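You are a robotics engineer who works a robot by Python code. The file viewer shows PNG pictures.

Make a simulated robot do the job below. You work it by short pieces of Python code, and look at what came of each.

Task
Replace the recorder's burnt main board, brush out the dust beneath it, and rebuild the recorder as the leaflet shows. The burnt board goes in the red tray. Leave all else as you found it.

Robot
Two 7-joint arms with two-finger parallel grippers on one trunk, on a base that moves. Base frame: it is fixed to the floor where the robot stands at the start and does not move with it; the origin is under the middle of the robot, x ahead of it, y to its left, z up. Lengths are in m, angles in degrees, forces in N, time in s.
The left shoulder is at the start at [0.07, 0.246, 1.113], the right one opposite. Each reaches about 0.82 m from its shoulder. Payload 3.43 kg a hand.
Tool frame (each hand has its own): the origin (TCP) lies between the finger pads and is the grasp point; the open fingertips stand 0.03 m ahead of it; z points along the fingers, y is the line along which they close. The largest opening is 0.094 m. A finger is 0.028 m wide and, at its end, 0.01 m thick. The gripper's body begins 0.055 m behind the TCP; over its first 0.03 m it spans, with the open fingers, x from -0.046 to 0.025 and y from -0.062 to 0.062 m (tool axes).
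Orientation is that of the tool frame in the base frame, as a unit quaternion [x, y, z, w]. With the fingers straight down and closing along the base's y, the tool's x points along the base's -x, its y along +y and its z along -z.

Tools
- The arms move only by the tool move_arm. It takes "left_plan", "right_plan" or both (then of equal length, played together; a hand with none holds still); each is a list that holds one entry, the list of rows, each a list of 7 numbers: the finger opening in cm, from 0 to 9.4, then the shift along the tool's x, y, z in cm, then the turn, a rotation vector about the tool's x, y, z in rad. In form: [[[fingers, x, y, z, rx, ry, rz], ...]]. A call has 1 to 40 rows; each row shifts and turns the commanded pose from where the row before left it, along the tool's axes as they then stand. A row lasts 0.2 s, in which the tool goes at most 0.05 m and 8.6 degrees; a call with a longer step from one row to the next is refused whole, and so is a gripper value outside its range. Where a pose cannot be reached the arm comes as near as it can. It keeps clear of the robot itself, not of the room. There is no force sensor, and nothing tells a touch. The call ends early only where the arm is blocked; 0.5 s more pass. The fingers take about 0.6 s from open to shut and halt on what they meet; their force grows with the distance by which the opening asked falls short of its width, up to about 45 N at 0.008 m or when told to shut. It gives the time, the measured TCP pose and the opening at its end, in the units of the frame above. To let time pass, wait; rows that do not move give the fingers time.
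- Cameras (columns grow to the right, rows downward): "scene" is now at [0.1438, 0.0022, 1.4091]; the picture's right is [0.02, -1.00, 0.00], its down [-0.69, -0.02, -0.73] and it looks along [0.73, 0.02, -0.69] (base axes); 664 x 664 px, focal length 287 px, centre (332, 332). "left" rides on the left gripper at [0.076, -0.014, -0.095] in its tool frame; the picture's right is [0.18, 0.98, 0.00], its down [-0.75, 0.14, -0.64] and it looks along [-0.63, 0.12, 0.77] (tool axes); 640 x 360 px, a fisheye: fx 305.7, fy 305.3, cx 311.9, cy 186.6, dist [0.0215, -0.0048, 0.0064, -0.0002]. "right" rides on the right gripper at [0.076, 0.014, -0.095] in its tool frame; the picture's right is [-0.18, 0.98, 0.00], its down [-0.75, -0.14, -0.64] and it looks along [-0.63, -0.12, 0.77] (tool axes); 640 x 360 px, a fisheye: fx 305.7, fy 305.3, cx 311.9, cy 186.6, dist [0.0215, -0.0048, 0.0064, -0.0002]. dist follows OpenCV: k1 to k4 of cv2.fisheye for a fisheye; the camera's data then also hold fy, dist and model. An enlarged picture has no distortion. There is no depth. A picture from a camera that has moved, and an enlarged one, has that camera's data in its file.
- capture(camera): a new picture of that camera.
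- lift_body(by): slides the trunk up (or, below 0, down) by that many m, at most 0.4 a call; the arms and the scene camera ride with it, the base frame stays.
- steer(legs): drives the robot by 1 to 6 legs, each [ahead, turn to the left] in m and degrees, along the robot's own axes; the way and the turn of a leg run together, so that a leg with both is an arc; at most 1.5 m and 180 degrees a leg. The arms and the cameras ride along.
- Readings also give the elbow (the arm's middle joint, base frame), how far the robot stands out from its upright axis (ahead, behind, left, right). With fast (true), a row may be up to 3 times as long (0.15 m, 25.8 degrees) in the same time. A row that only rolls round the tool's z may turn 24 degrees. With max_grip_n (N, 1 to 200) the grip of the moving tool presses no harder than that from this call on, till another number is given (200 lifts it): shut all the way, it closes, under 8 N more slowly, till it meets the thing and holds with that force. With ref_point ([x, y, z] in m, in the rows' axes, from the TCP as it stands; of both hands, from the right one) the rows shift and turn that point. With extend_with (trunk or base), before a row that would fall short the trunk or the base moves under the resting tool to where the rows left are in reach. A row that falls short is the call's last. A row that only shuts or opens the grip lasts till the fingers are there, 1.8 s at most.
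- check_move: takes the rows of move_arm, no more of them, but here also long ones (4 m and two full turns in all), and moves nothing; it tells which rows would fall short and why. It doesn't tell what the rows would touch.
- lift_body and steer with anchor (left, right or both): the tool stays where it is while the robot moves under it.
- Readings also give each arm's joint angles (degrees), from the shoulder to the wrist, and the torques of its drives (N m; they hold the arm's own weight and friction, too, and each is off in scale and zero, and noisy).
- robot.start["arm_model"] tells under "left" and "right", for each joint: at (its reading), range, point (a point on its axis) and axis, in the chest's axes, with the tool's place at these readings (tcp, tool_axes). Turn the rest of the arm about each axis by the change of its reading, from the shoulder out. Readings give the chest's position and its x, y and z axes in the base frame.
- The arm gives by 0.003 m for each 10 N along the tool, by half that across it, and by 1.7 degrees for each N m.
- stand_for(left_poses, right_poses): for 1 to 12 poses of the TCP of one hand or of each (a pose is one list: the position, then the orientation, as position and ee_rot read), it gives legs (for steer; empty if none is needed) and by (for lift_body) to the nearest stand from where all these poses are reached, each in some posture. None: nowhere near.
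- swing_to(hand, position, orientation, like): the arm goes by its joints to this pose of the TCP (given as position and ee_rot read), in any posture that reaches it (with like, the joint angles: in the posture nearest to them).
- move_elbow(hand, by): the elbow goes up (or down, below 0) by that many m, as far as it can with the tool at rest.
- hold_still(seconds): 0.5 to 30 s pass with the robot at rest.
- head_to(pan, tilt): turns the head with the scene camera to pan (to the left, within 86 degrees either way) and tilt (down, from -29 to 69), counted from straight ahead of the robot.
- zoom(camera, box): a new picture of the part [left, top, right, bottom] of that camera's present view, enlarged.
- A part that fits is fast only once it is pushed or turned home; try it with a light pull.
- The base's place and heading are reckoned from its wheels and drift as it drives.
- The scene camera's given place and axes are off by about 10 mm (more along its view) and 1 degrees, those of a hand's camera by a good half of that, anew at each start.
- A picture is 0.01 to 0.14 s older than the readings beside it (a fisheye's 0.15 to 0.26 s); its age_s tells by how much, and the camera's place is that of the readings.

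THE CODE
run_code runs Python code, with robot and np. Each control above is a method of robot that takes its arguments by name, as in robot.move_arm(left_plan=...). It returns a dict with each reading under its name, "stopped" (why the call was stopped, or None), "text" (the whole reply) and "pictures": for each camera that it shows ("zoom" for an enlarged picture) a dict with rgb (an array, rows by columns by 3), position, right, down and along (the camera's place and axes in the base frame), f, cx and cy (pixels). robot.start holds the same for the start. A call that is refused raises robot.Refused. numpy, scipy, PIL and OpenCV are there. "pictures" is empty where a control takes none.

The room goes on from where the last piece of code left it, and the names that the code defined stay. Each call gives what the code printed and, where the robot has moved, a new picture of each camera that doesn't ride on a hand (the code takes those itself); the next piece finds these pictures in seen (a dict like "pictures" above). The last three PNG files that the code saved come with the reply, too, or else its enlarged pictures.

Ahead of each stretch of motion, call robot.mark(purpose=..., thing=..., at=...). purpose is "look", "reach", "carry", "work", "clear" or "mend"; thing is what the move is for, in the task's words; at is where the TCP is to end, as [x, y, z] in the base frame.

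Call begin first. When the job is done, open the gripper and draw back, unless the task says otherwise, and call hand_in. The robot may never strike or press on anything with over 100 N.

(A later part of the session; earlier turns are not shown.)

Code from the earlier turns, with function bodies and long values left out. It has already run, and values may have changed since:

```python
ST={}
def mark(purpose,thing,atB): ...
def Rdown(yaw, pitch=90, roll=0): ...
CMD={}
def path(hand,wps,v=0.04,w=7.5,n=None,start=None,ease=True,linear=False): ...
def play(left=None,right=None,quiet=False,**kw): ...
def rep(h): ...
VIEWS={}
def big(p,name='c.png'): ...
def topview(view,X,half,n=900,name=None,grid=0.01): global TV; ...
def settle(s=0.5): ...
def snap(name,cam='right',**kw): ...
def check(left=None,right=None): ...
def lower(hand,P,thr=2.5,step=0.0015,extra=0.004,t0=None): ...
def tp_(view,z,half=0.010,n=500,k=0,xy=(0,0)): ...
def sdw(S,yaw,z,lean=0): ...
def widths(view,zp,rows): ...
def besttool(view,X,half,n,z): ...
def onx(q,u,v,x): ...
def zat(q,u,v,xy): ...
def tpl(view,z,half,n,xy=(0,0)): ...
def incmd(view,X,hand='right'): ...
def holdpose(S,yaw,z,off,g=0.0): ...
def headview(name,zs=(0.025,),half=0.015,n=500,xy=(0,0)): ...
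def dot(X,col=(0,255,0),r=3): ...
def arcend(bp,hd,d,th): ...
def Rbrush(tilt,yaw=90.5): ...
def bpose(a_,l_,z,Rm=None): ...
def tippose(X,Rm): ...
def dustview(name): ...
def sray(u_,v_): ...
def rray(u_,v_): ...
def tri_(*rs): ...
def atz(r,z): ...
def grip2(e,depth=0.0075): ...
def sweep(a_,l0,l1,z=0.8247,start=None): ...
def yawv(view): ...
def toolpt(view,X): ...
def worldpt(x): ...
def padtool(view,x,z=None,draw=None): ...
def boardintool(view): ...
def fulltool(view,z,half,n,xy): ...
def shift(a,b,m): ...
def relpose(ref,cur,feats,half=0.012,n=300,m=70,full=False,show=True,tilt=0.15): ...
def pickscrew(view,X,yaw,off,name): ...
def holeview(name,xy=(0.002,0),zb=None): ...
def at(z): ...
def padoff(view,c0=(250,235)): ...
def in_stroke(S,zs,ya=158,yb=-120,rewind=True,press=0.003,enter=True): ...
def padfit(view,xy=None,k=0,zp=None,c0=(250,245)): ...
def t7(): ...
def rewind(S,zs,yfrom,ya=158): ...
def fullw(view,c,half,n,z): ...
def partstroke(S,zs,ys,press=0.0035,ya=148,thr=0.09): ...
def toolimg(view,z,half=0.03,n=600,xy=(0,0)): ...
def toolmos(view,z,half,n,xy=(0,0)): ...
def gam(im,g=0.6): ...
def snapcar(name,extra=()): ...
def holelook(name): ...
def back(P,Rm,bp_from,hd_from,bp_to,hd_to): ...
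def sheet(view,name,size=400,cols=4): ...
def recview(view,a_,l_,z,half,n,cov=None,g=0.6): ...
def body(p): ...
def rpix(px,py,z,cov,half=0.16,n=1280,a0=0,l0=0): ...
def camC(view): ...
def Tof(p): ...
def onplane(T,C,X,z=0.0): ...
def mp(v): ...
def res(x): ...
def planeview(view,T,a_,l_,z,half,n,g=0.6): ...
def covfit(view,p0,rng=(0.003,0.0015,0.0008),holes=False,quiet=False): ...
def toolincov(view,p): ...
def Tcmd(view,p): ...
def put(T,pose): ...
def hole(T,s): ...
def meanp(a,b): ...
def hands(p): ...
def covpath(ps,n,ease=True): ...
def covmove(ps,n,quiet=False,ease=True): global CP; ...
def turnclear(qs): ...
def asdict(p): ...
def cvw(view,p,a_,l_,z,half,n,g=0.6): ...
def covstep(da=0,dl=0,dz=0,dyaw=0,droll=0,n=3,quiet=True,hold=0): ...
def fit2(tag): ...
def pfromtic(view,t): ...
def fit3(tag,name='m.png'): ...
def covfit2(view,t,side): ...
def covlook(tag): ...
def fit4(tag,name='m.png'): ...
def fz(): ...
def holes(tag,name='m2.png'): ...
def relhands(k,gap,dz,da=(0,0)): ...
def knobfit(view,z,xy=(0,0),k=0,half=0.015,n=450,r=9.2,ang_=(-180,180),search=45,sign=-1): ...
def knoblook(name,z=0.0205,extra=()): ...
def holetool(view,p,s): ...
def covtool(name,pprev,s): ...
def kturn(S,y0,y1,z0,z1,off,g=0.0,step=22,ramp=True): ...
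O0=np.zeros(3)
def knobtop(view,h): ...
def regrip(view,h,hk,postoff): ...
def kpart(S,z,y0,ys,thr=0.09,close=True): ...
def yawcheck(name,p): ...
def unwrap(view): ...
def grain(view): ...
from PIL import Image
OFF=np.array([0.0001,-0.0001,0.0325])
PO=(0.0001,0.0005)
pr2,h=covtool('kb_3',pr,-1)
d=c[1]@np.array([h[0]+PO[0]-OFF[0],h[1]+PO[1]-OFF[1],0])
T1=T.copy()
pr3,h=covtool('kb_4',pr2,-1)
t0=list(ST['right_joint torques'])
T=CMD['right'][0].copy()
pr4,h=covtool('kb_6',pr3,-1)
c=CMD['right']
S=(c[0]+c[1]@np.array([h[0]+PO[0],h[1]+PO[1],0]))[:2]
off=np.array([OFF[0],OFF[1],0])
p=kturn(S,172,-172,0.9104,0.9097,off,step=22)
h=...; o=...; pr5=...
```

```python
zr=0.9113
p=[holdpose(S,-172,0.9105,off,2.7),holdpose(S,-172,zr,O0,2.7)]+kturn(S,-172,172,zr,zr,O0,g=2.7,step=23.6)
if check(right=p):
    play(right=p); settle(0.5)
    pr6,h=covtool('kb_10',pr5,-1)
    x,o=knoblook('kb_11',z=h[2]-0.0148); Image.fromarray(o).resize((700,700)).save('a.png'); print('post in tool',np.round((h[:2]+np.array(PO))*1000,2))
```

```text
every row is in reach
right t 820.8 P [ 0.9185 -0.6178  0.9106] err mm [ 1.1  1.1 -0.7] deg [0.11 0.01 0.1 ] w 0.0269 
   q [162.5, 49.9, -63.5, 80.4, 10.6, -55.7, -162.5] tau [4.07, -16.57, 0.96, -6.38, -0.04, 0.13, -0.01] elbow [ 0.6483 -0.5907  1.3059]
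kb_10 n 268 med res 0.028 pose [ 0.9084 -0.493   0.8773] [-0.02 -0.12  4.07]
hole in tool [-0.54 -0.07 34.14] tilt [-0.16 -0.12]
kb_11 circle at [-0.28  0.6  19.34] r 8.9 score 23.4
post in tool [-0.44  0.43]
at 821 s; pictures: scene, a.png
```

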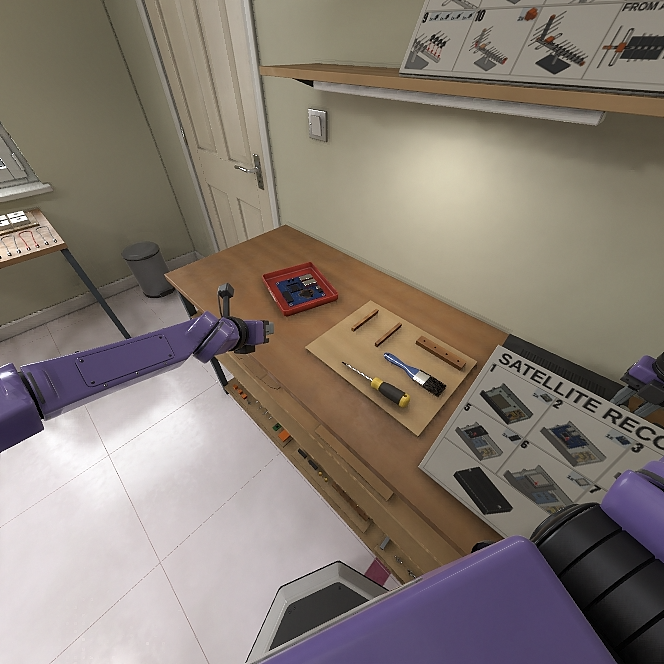

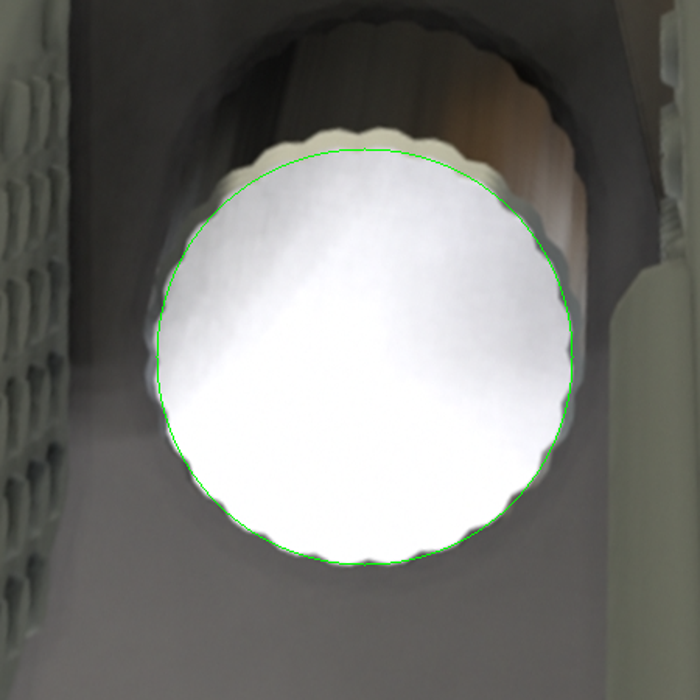

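```python
c=CMD['right']; S=(c[0]+c[1]@np.array([-0.0004,0.0005,0]))[:2]; zz=0.9118
y,tight=kpart(S,zz,172,[-172]); 
if not tight:
    p=[holdpose(S,-172,zz-0.0008,O0,2.7)]+kturn(S,-172,172,zz-0.0006,zz-0.0006,O0,g=2.7,step=23.6)
    play(right=p,quiet=True)
    pr7,h=covtool('kb_12',pr6,-1)
    x,o=knoblook('kb_13',z=h[2]-0.0141); Image.fromarray(o).resize((700,700)).save('a.png'); print('post in tool',np.round((h[:2]+np.array(PO))*1000,2))
```

```text
-172 (0.02, 0.43, np.float64(-0.1)) [7.35, -7.57, -5.99, -3.31, -0.17, -0.48, 0.02] 0.0172
kb_12 n 270 med res 0.028 pose [ 0.9079 -0.493   0.8766] [-0.15 -0.02  4.25]
hole in tool [-0.03 -0.93 35.04] tilt [-0.07 -0.06]
kb_13 circle at [ 0.8  -0.55 20.94] r 9.1 score 22.4
post in tool [ 0.07 -0.43]
at 830 s; pictures: scene, a.png
```

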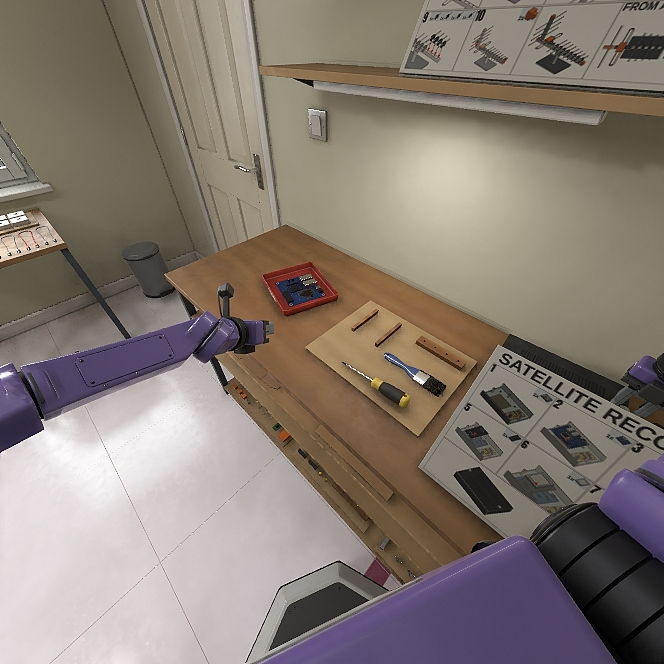

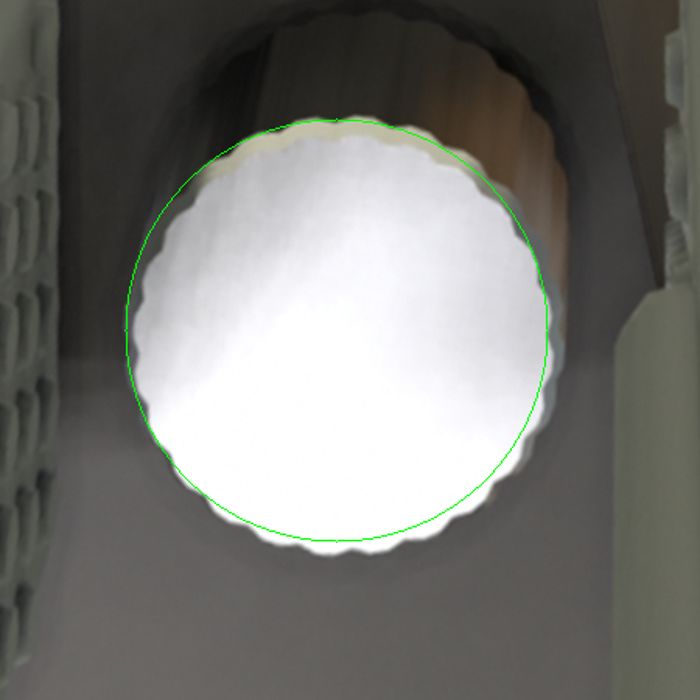

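```python
c=CMD['right']; S=(c[0]+c[1]@np.array([0.0001,-0.0002,0]))[:2]; zz=0.9112
y,tight=kpart(S,zz,172,[-172]); 
if not tight:
    p=[holdpose(S,-172,zz-0.0008,O0,2.7)]+kturn(S,-172,172,zz-0.0006,zz-0.0006,O0,g=2.7,step=23.6)
    play(right=p,quiet=True)
    pr8,h=covtool('kb_14',pr7,-1)
    x,o=knoblook('kb_15',z=h[2]-0.0134); Image.fromarray(o).resize((700,700)).save('a.png'); print('post in tool',np.round((h[:2]+np.array(PO))*1000,2))
```

```text
-172 (-0.03, -0.04, np.float64(1.3)) [8.11, -9.92, -4.85, -4.46, 0.59, -0.03, -0.03] 0.0168
kb_14 n 113 med res 0.068 pose [ 0.9034 -0.4849  0.8666] [3.1  0.75 4.93]
hole in tool [-2.94 -7.22 54.63] tilt [1.4 2.7]
kb_15 circle at [-1.52 -0.1  41.23] r 8.9 score 1.5
post in tool [-2.84 -6.72]
at 839 s; pictures: scene, a.png
```

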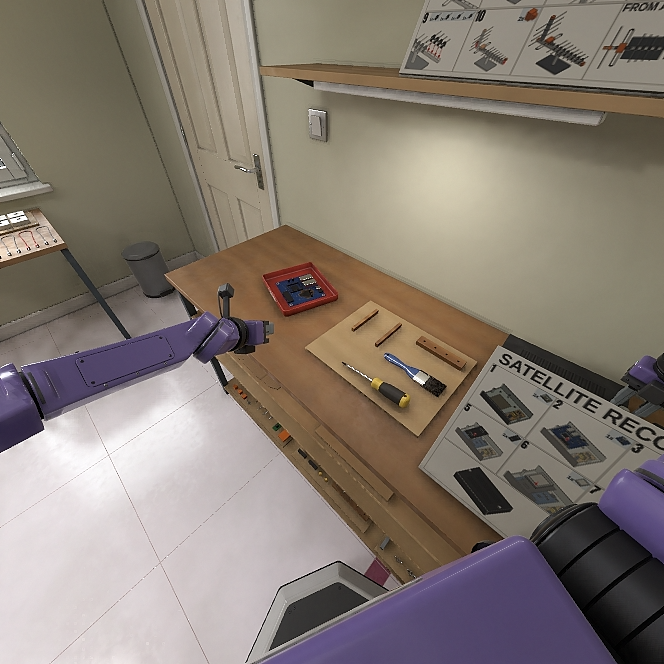

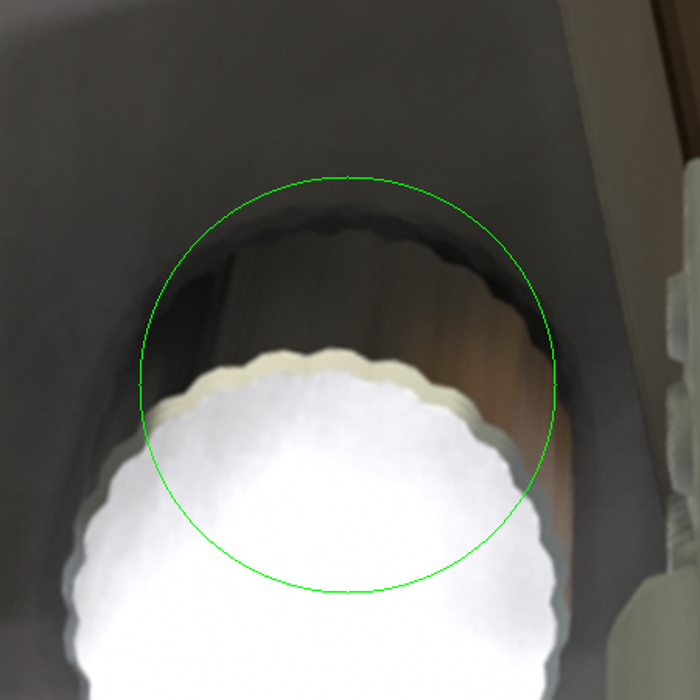

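```python
rep('right')
pr8,h=covtool('kb_14',pr7,-1)
x,o=knoblook('kb_15',z=h[2]-0.0134); Image.fromarray(o).resize((700,700)).save('a.png'); print('post in tool',np.round((h[:2]+np.array(PO))*1000,2)); big(VIEWS['kb_15']['full'],'b.png')
```

```text
right t 838.5 P [ 0.9158 -0.6166  0.9146] err mm [-1.2  2.6  4. ] deg [ 0.12 -0.1  -0.02] w 0.027 
   q [161.1, 49.1, -63.8, 80.9, 12.9, -55.3, -164.2] tau [4.93, -16.47, -0.03, -6.26, 0.09, -0.02, -0.05] elbow [ 0.6521 -0.584   1.3089]
kb_14 n 114 med res 0.095 pose [ 0.903  -0.4827  0.8644] [3.79 0.75 4.89]
hole in tool [-3.8  -9.46 58.34] tilt [1.55 3.37]
kb_15 circle at [-2.1   2.57 44.94] r 8.7 score 1.2
post in tool [-3.7  -8.96]
at 839 s; pictures: a.png, b.png
```

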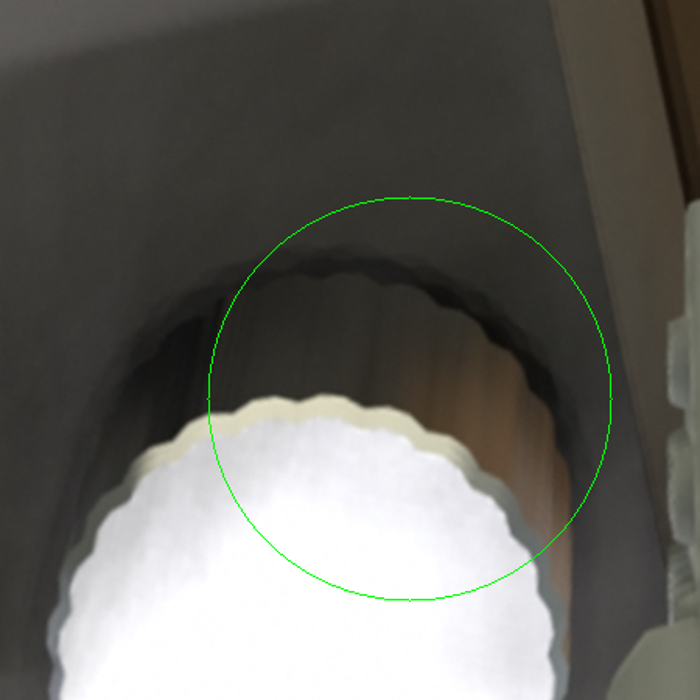

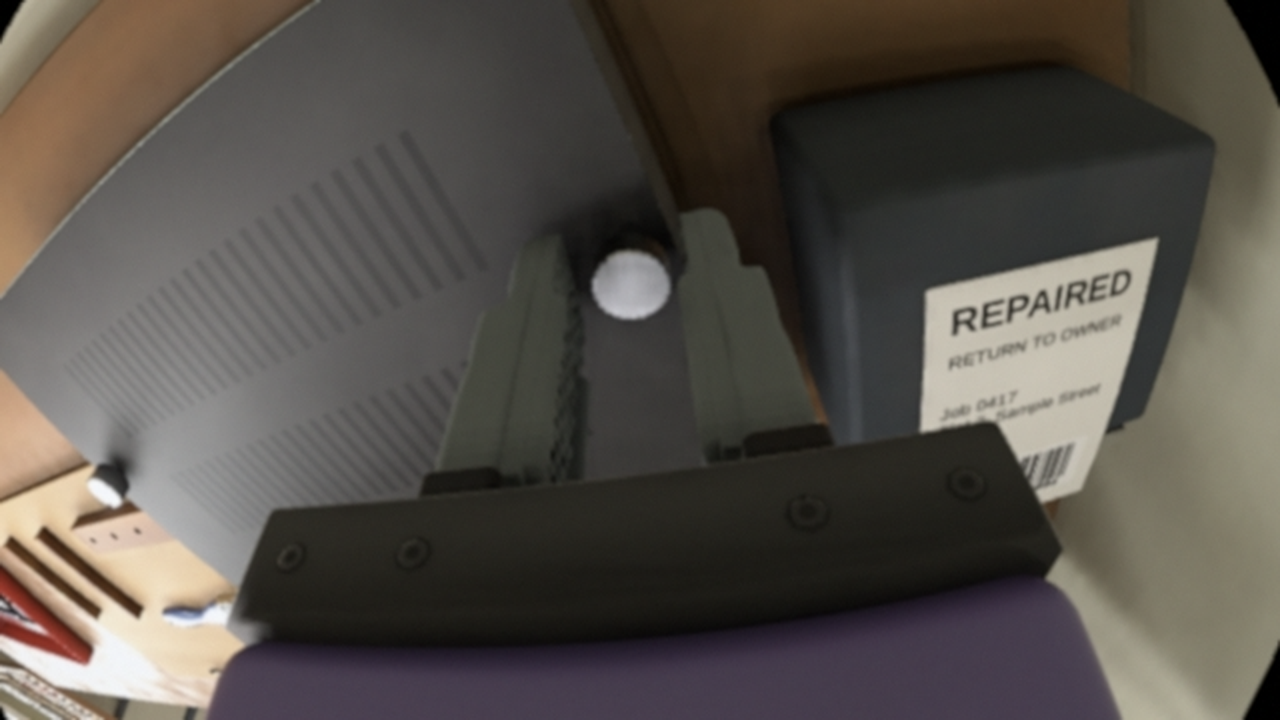

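```python
def covsearch(view,pprev,s,zs=(0.034,0.036,0.038),xs=(-0.002,0,0.002)):
    Pm,Rm_=VIEWS[view]['full']['_pose']; best=[]
    for z_ in zs:
        for x_ in xs:
            p0=np.array(pprev,float); Rm,c=Tof(p0); h0=c+Rm@np.array([0,s*0.125,0]); p0[:3]+=Pm+Rm_@np.array([x_,-0.0005,z_])-h0
            import io,contextlib
            b=io.StringIO()
            with contextlib.redirect_stdout(b): p=covfit(view,p0,rng=(0.0025,0.0015,0.001,0.0007))
            n=int(b.getvalue().split()[2]); best.append((n,p,b.getvalue()))
    best.sort(key=lambda t:-t[0]); print(best[0][2],[b_[0] for b_ in best]); p=best[0][1]; h=holetool(view,p,s); print('hole in tool',np.round(h*1000,2)); return p,h
pr8,h=covsearch('kb_14',pr7,-1)
x,o=knoblook('kb_15',z=h[2]-0.0134); Image.fromarray(o).resize((700,700)).save('a.png'); print('post in tool',np.round((h[:2]+np.array(PO))*1000,2))
```

```text
kb_14 n 270 med res 0.027 pose [ 0.9076 -0.4918  0.8791] [0.26 0.02 3.84]
 [270, 270, 270, 270, 270, 188, 116, 111, 62]
hole in tool [-0.04 -0.39 35.96]
kb_15 circle at [ 0.9   0.1  22.56] r 9.0 score 23.3
post in tool [0.06 0.11]
at 839 s; pictures: a.png
```

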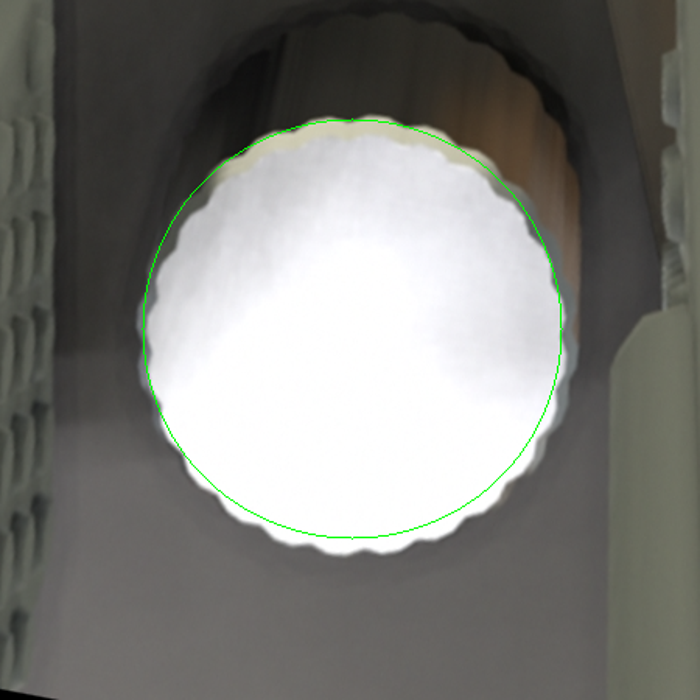

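```python
c=CMD['right']; S=(c[0]+c[1]@np.array([0.0001,0.0002,0]))[:2]; zz=0.9096
y,tight=kpart(S,zz,172,[40,-7,-54,-101,-148,-172]); print(y,tight); rep('right')
snap('kb_16','right'); pr9,h=covsearch('kb_16',pr7,-1,zs=(0.032,0.034,0.036),xs=(-0.001,0.001))
x,o=knoblook('kb_17',z=h[2]-0.0128); Image.fromarray(o).resize((700,700)).save('a.png'); big(VIEWS['kb_17']['full'],'b.png')
```

```text
40 (0.06, 0.27, np.float64(3.4)) [5.24, -10.49, -3.19, -2.63, -0.28, -0.79, 0.06] 0.0175
-7 (0.04, 0.17, np.float64(3.7)) [6.61, -8.86, -3.73, -1.55, -0.24, -1.04, 0.04] 0.0175
-54 (0.02, 0.22, np.float64(3.5)) [6.65, -8.55, -3.25, -2.33, -0.01, -1.01, 0.02] 0.0175
-101 (0.02, 0.18, np.float64(4.2)) [6.91, -8.19, -3.93, -3.67, 0.18, -0.3, 0.02] 0.0175
-148 (-0.06, -0.04, np.float64(3.7)) [7.63, -7.55, -4.75, -3.55, 0.06, -0.17, -0.06] 0.0175
-172 (0.03, 0.07, np.float64(3.7)) [7.26, -7.86, -5.76, -3.44, 0.14, 0.01, 0.03] 0.0175
-172 False
right t 845.3 P [ 0.9164 -0.6178  0.912 ] err mm [-0.7  1.6  3.7] deg [-0.11 -0.03  0.07] w 0.0175 
   q [117.6, 35.3, -71.5, 80.7, 78.8, -73.0, 153.4] tau [7.26, -7.86, -5.76, -3.44, 0.14, 0.01, 0.03] elbow [ 0.6669 -0.4469  1.2464]
kb_16 n 303 med res 0.031 pose [ 0.9111 -0.4925  0.8774] [-0.08 -0.01  2.45]
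 [303, 303, 303, 303, 204, 203]
hole in tool [ 0.6  -0.86 34.74]
kb_17 circle at [ 1.58 -0.05 21.94] r 8.6 score 17.5
at 845 s; pictures: scene, a.png, b.png
```

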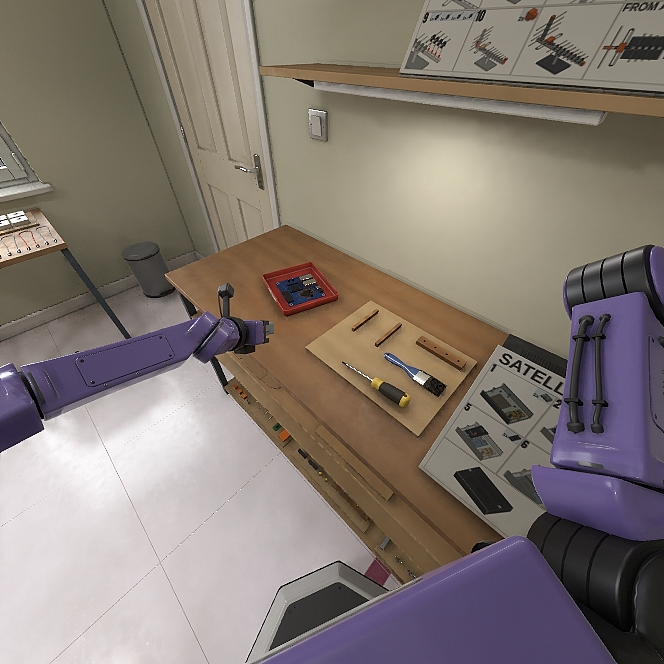

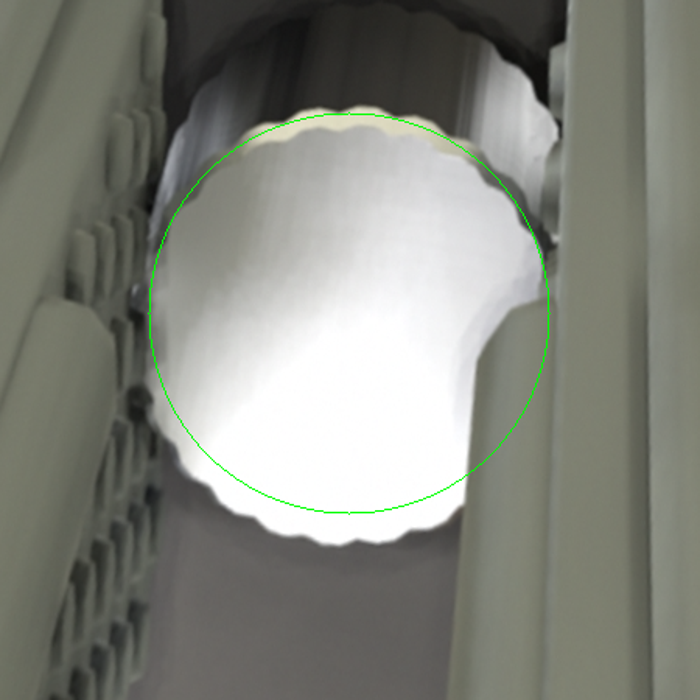

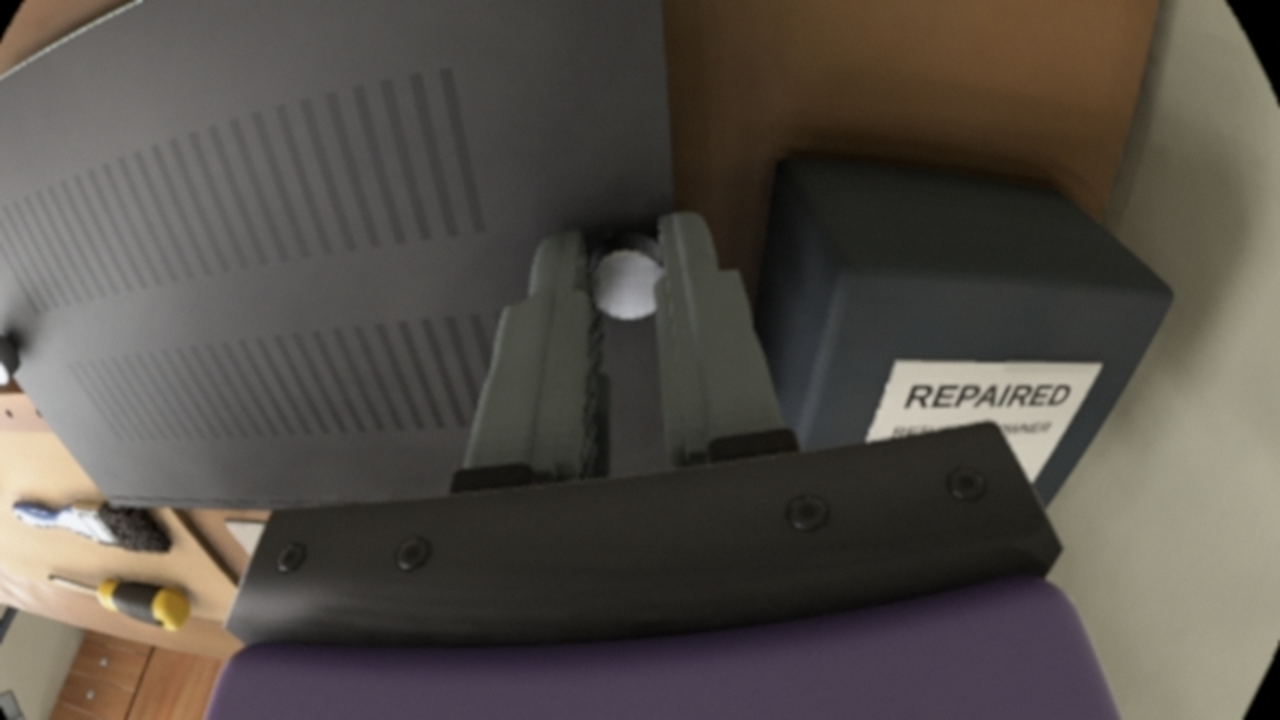

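```python
zr=0.9096
p=[holdpose(S,-172,0.9090,O0,2.7)]+kturn(S,-172,60,zr,zr,O0,g=2.7,step=23.6)
if check(right=p):
    play(right=p); 
    snap('kb_18','right'); pr10,h=covsearch('kb_18',pr7,-1,zs=(0.032,0.034,0.036),xs=(-0.001,0.001))
    x,o=knoblook('kb_19',z=h[2]-0.0128); Image.fromarray(o).resize((700,700)).save('a.png'); big(VIEWS['kb_19']['full'],'b.png')
```

```text
every row is in reach
right t 848.4 P [ 0.9172 -0.618   0.9121] err mm [0.1 1.4 2.5] deg [-0.11 -0.23 -0.25] w 0.0275 
   q [138.7, 41.8, -66.1, 80.6, 47.4, -60.1, -70.4] tau [6.73, -13.3, -3.04, -5.4, -0.06, 0.09, -0.04] elbow [ 0.6629 -0.5095  1.293 ]
kb_18 n 114 med res 0.035 pose [ 0.9051 -0.4922  0.8768] [-0.36 -0.06  5.51]
 [114, 112, 111, 92, 92, 77]
hole in tool [-0.9   0.07 34.63]
kb_19 circle at [-0.13 -0.45 21.83] r 9.3 score 24.7
at 848 s; pictures: scene, a.png, b.png
```

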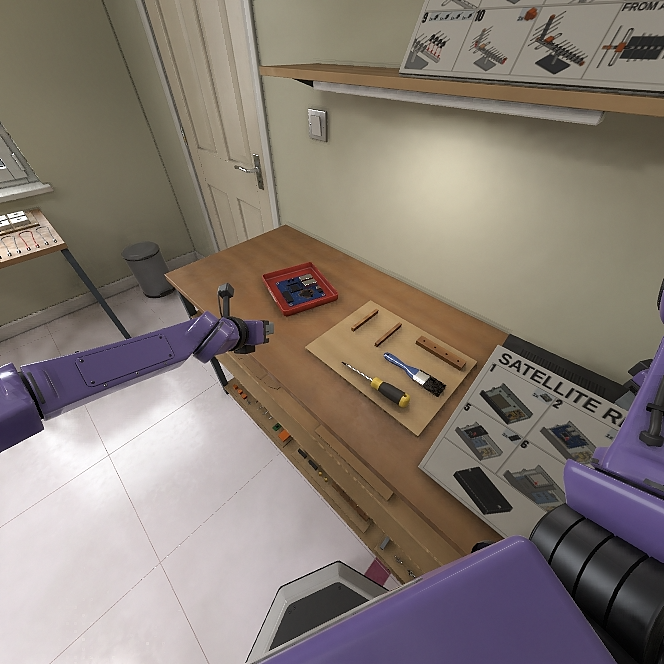

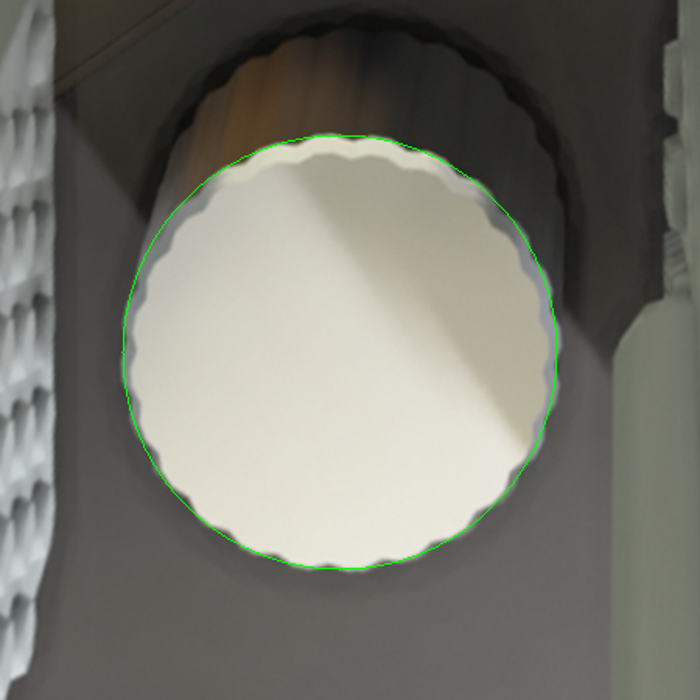

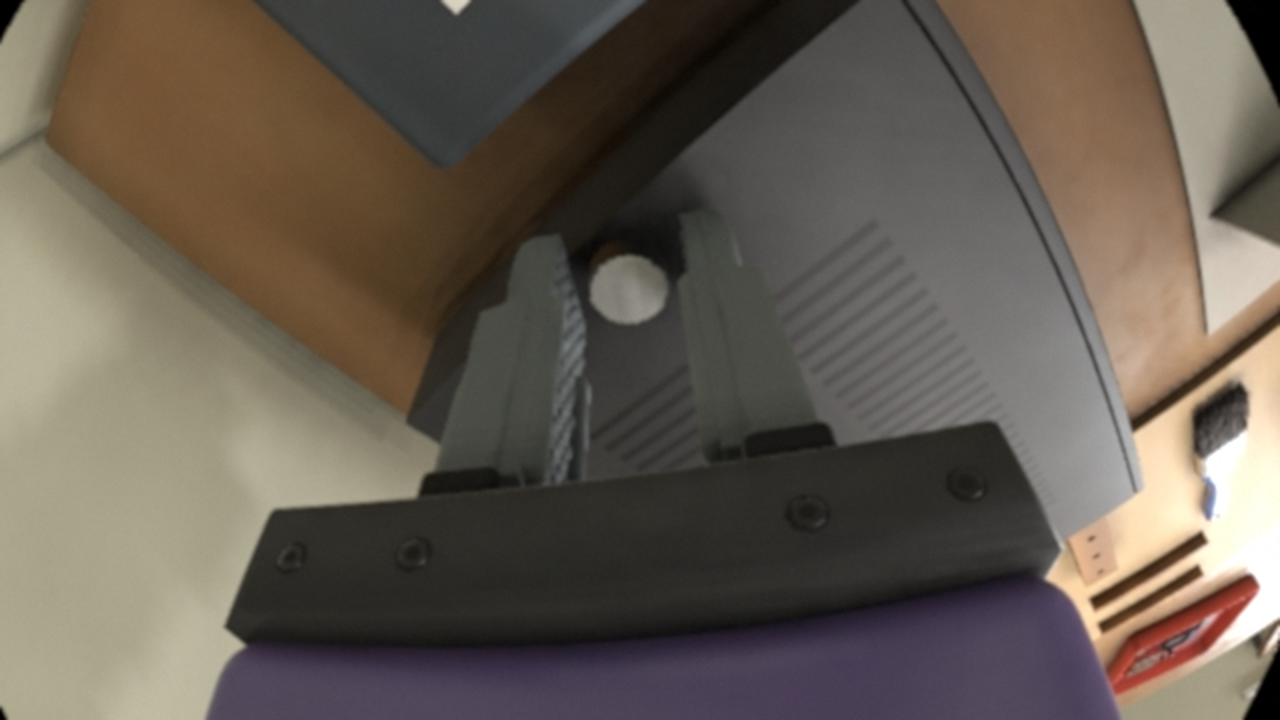

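```python
c=CMD['right']; S=(c[0]+c[1]@np.array([-0.0005,-0.0004,0]))[:2]; zz=0.9084
y,tight=kpart(S,zz,60,[20,-12,-35,-58,-81,-104,-127,-150,-172],thr=0.1); print(y,tight); rep('right')
x,o=knoblook('kb_20',z=0.021); Image.fromarray(o).resize((700,700)).save('a.png'); big(VIEWS['kb_20']['full'],'b.png')
```

```text
20 (0.0, -0.2, np.float64(4.4)) [5.71, -10.52, -3.1, -3.57, 0.11, 0.02, 0.0] 0.0171
-12 (0.08, -0.46, np.float64(4.4)) [6.19, -9.79, -2.82, -3.35, 0.25, -0.33, 0.08] 0.0171
-35 (0.18, -0.59, np.float64(4.4)) [6.57, -9.79, -3.62, -3.51, 0.27, -0.41, 0.18] 0.0171
-35 True
right t 851.2 P [ 0.9171 -0.6188  0.912 ] err mm [-0.6  0.4  4.4] deg [-0.03 -0.23 -0.59] w 0.0171 
   q [126.1, 37.8, -68.7, 80.7, 66.2, -66.5, 17.9] tau [6.57, -9.79, -3.62, -3.51, 0.27, -0.41, 0.18] elbow [ 0.6654 -0.4683  1.2663]
kb_20 circle at [ 1.3   0.18 21.  ] r 8.6 score 16.9
at 851 s; pictures: scene, a.png, b.png
```

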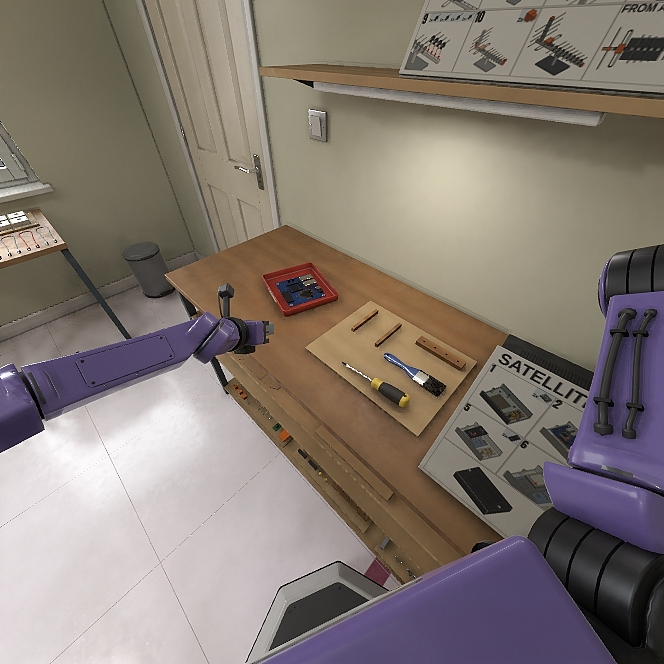

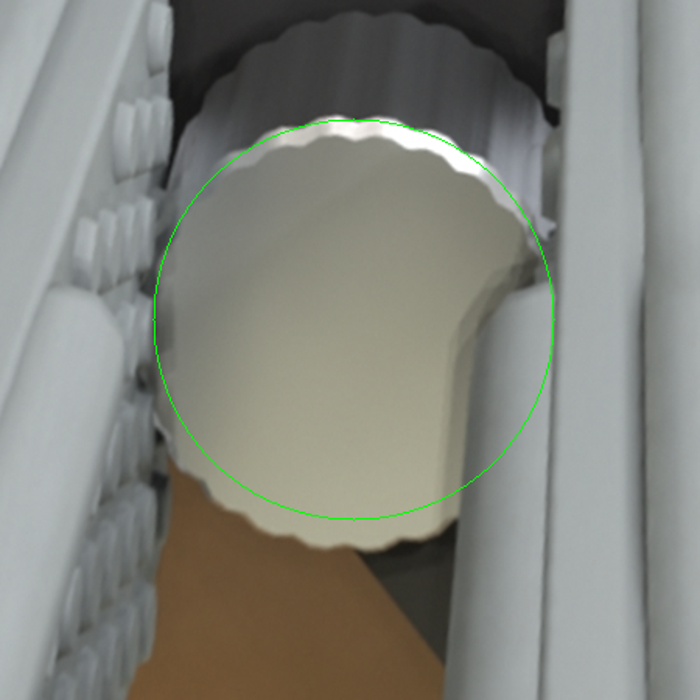

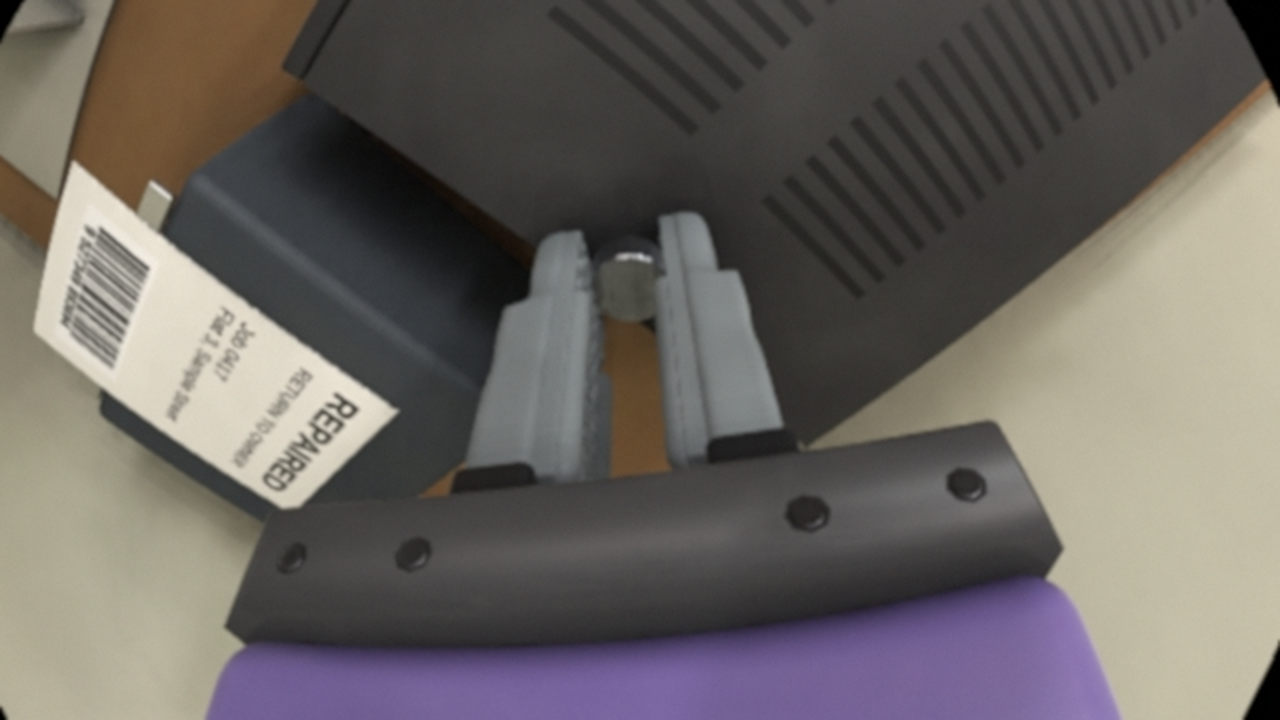

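```python
z_=CMD['right'][0][2]; y=-35; prev=0.18
for i in range(6):
    y-=9
    play(right=[holdpose(S,y,z_,O0,0.0)],quiet=True); tq=t7(); print(y,tq,ST['right_width'])
    if tq[0]>=0.38 or tq[0]<prev-0.08: break
    prev=max(prev,tq[0])
x,o=knoblook('kb_21',z=0.021); Image.fromarray(np.hstack([tp_('kb_20',0.021,0.015,700),tp_('kb_21',0.021,0.015,700)])).save('a.png')
```

```text
-44 (0.2, -0.62, np.float64(4.4)) 0.0171
-53 (0.3, -0.7, np.float64(4.4)) 0.0169
-62 (0.34, -0.6, np.float64(4.4)) 0.0169
-71 (0.3, -0.78, np.float64(4.7)) 0.0169
-80 (0.25, -0.49, np.float64(4.5)) 0.0173
kb_21 circle at [ 0.4   0.12 21.  ] r 8.6 score 15.0
at 854 s; pictures: scene, a.png
```

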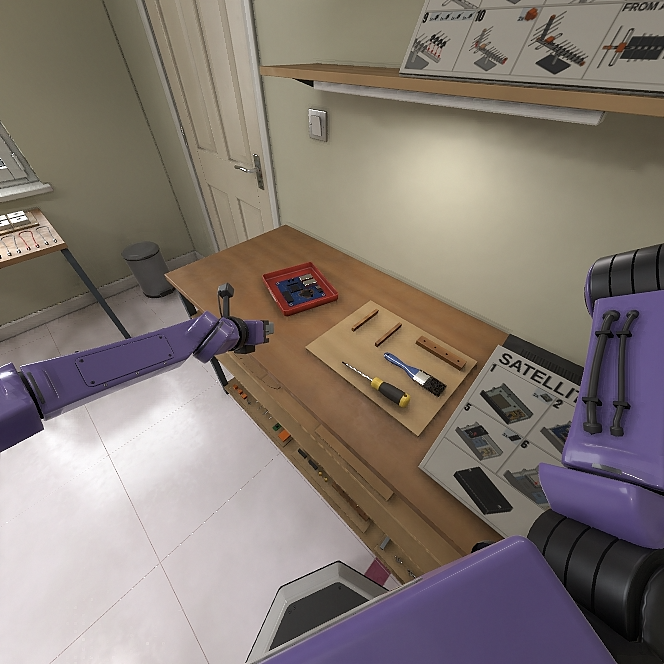

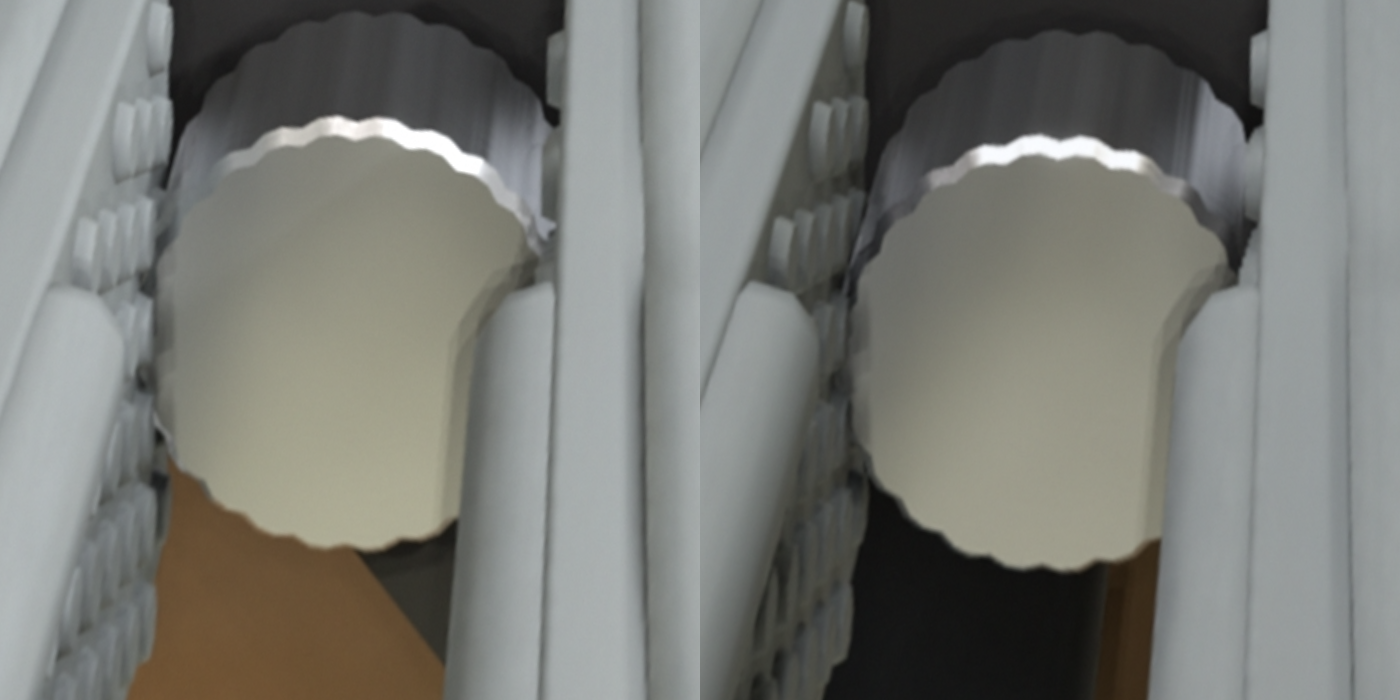

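```python
c=CMD['right']; V1=np.array([0.865,-0.48,1.03])
mark('clear','right thumb screw',[0.72,-0.19,1.06])
p1=[(c[0],c[1],3.0),(c[0]+[0,0,0.002],c[1],3.0)]
p2=path('right',[([c[0][0],c[0][1],0.945],c[1],3.4),([0.895,-0.57,0.995],Rdown(-55),6.5),(V1,Rdown(-10),8.5)],v=0.03,w=7,start=p1[-1])
if check(right=p1+p2):
    play(right=p1+p2); settle(0.5)
    snap('fin1','right'); big(VIEWS['fin1']['full'],'a.png')
    topview('fin1',[0.909,-0.4925,0.877],0.17,n=1100,name='b.png',grid=0.02)
```

```text
every row is in reach
right t 858.5 P [ 0.8646 -0.4781  1.032 ] err mm [-0.4  1.9  2. ] deg [-0.23 -0.01 -0.18] w 0.0854 
   q [137.6, 10.2, -67.7, 95.2, 61.3, -75.3, 12.8] tau [9.58, -8.85, -4.75, -5.43, 0.0, 0.06, -0.06] elbow [ 0.5624 -0.4007  1.3467]
at 859 s; pictures: scene, a.png, b.png
```

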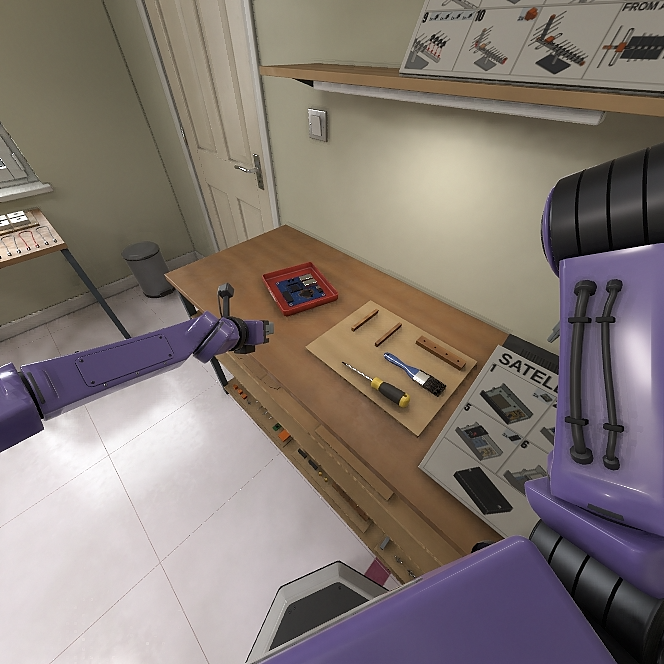

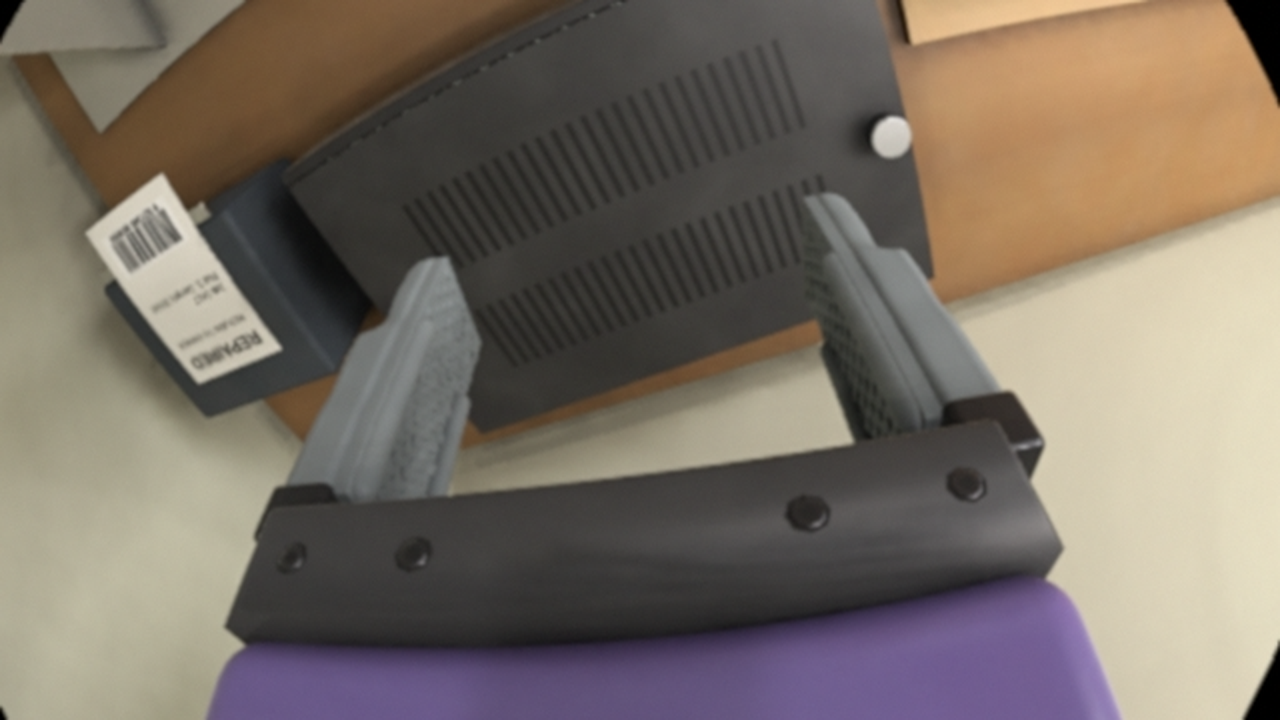

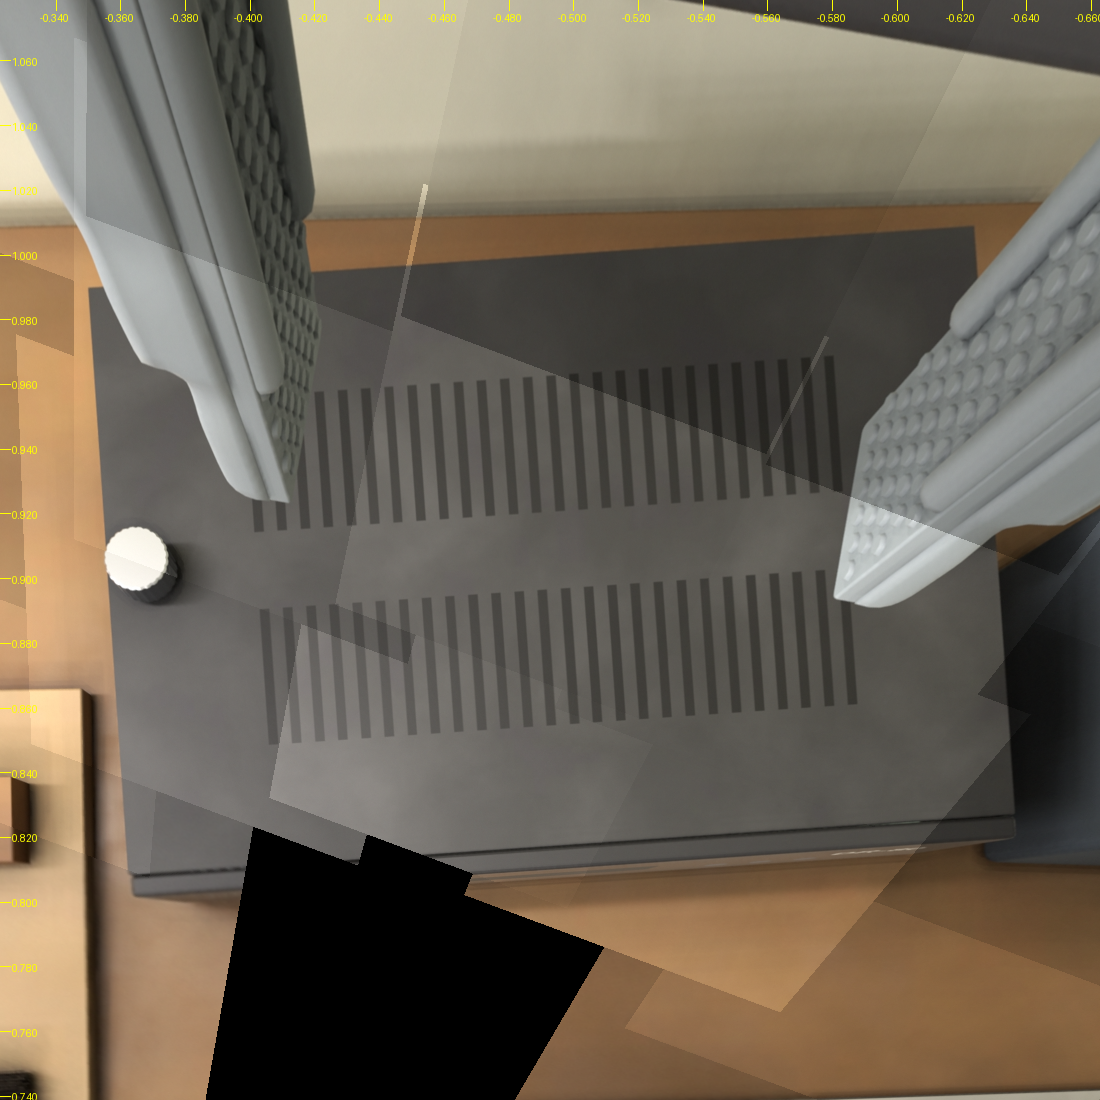

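```python
V2=np.array([0.76,-0.19,1.06])
mark('clear','recorder',V2)
p2=path('right',[([0.855,-0.38,1.04],Rdown(-7),8.5),([0.83,-0.27,1.052],Rdown(-2),8.5),(V2,Rdown(2),8.5)],v=0.04,w=7)
cl=CMD['left']; pl_=[(cl[0],cl[1],min(8.0,2.0*(i+1))) for i in range(len(p2))]
if check(left=pl_,right=p2):
    play(left=pl_,right=p2); settle(0.5)
    snap('fin2','right',at=[np.array([0.917,-0.619,0.883]),np.array([0.9,-0.369,0.883])],h=32); big(VIEWS['fin2']['full'],'a.png')
    Image.fromarray(np.hstack([t['rgb'] for t in VIEWS['fin2']['tiles']])).resize((1400,700),Image.LANCZOS).save('b.png')
    snap('fin3','scene',at=[np.array([0.72,0.2,0.83]),np.array([0.76,-0.2,0.83]),np.array([0.91,-0.49,0.877])],h=85)
    Image.fromarray(np.hstack([t['rgb'] for t in VIEWS['fin3']['tiles']])).save('c.png')
```

```text
every row is in reach
left t 862.1 P [0.4697 0.0645 0.9611] err mm [-1.6 -1.2 -1.5] deg [ 0.12 -0.14  0.05] w 0.0801 
   q [98.1, 19.5, 66.7, 81.4, 63.2, 25.9, 47.3] tau [20.0, 1.03, 9.99, 0.25, -0.27, -0.58, 0.26] elbow [ 0.0166 -0.054   1.1791]
right t 862.1 P [ 0.7598 -0.1898  1.0635] err mm [-0.2  0.2  3.5] deg [-0.11 -0.02  0.05] w 0.0854 
   q [132.7, -13.4, -46.5, 81.9, 67.4, -86.5, 44.2] tau [15.26, -2.31, -5.38, -5.71, 0.05, 0.06, -0.02] elbow [ 0.4631 -0.3257  1.3304]
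at 863 s; pictures: scene, a.png, b.png, c.png
```

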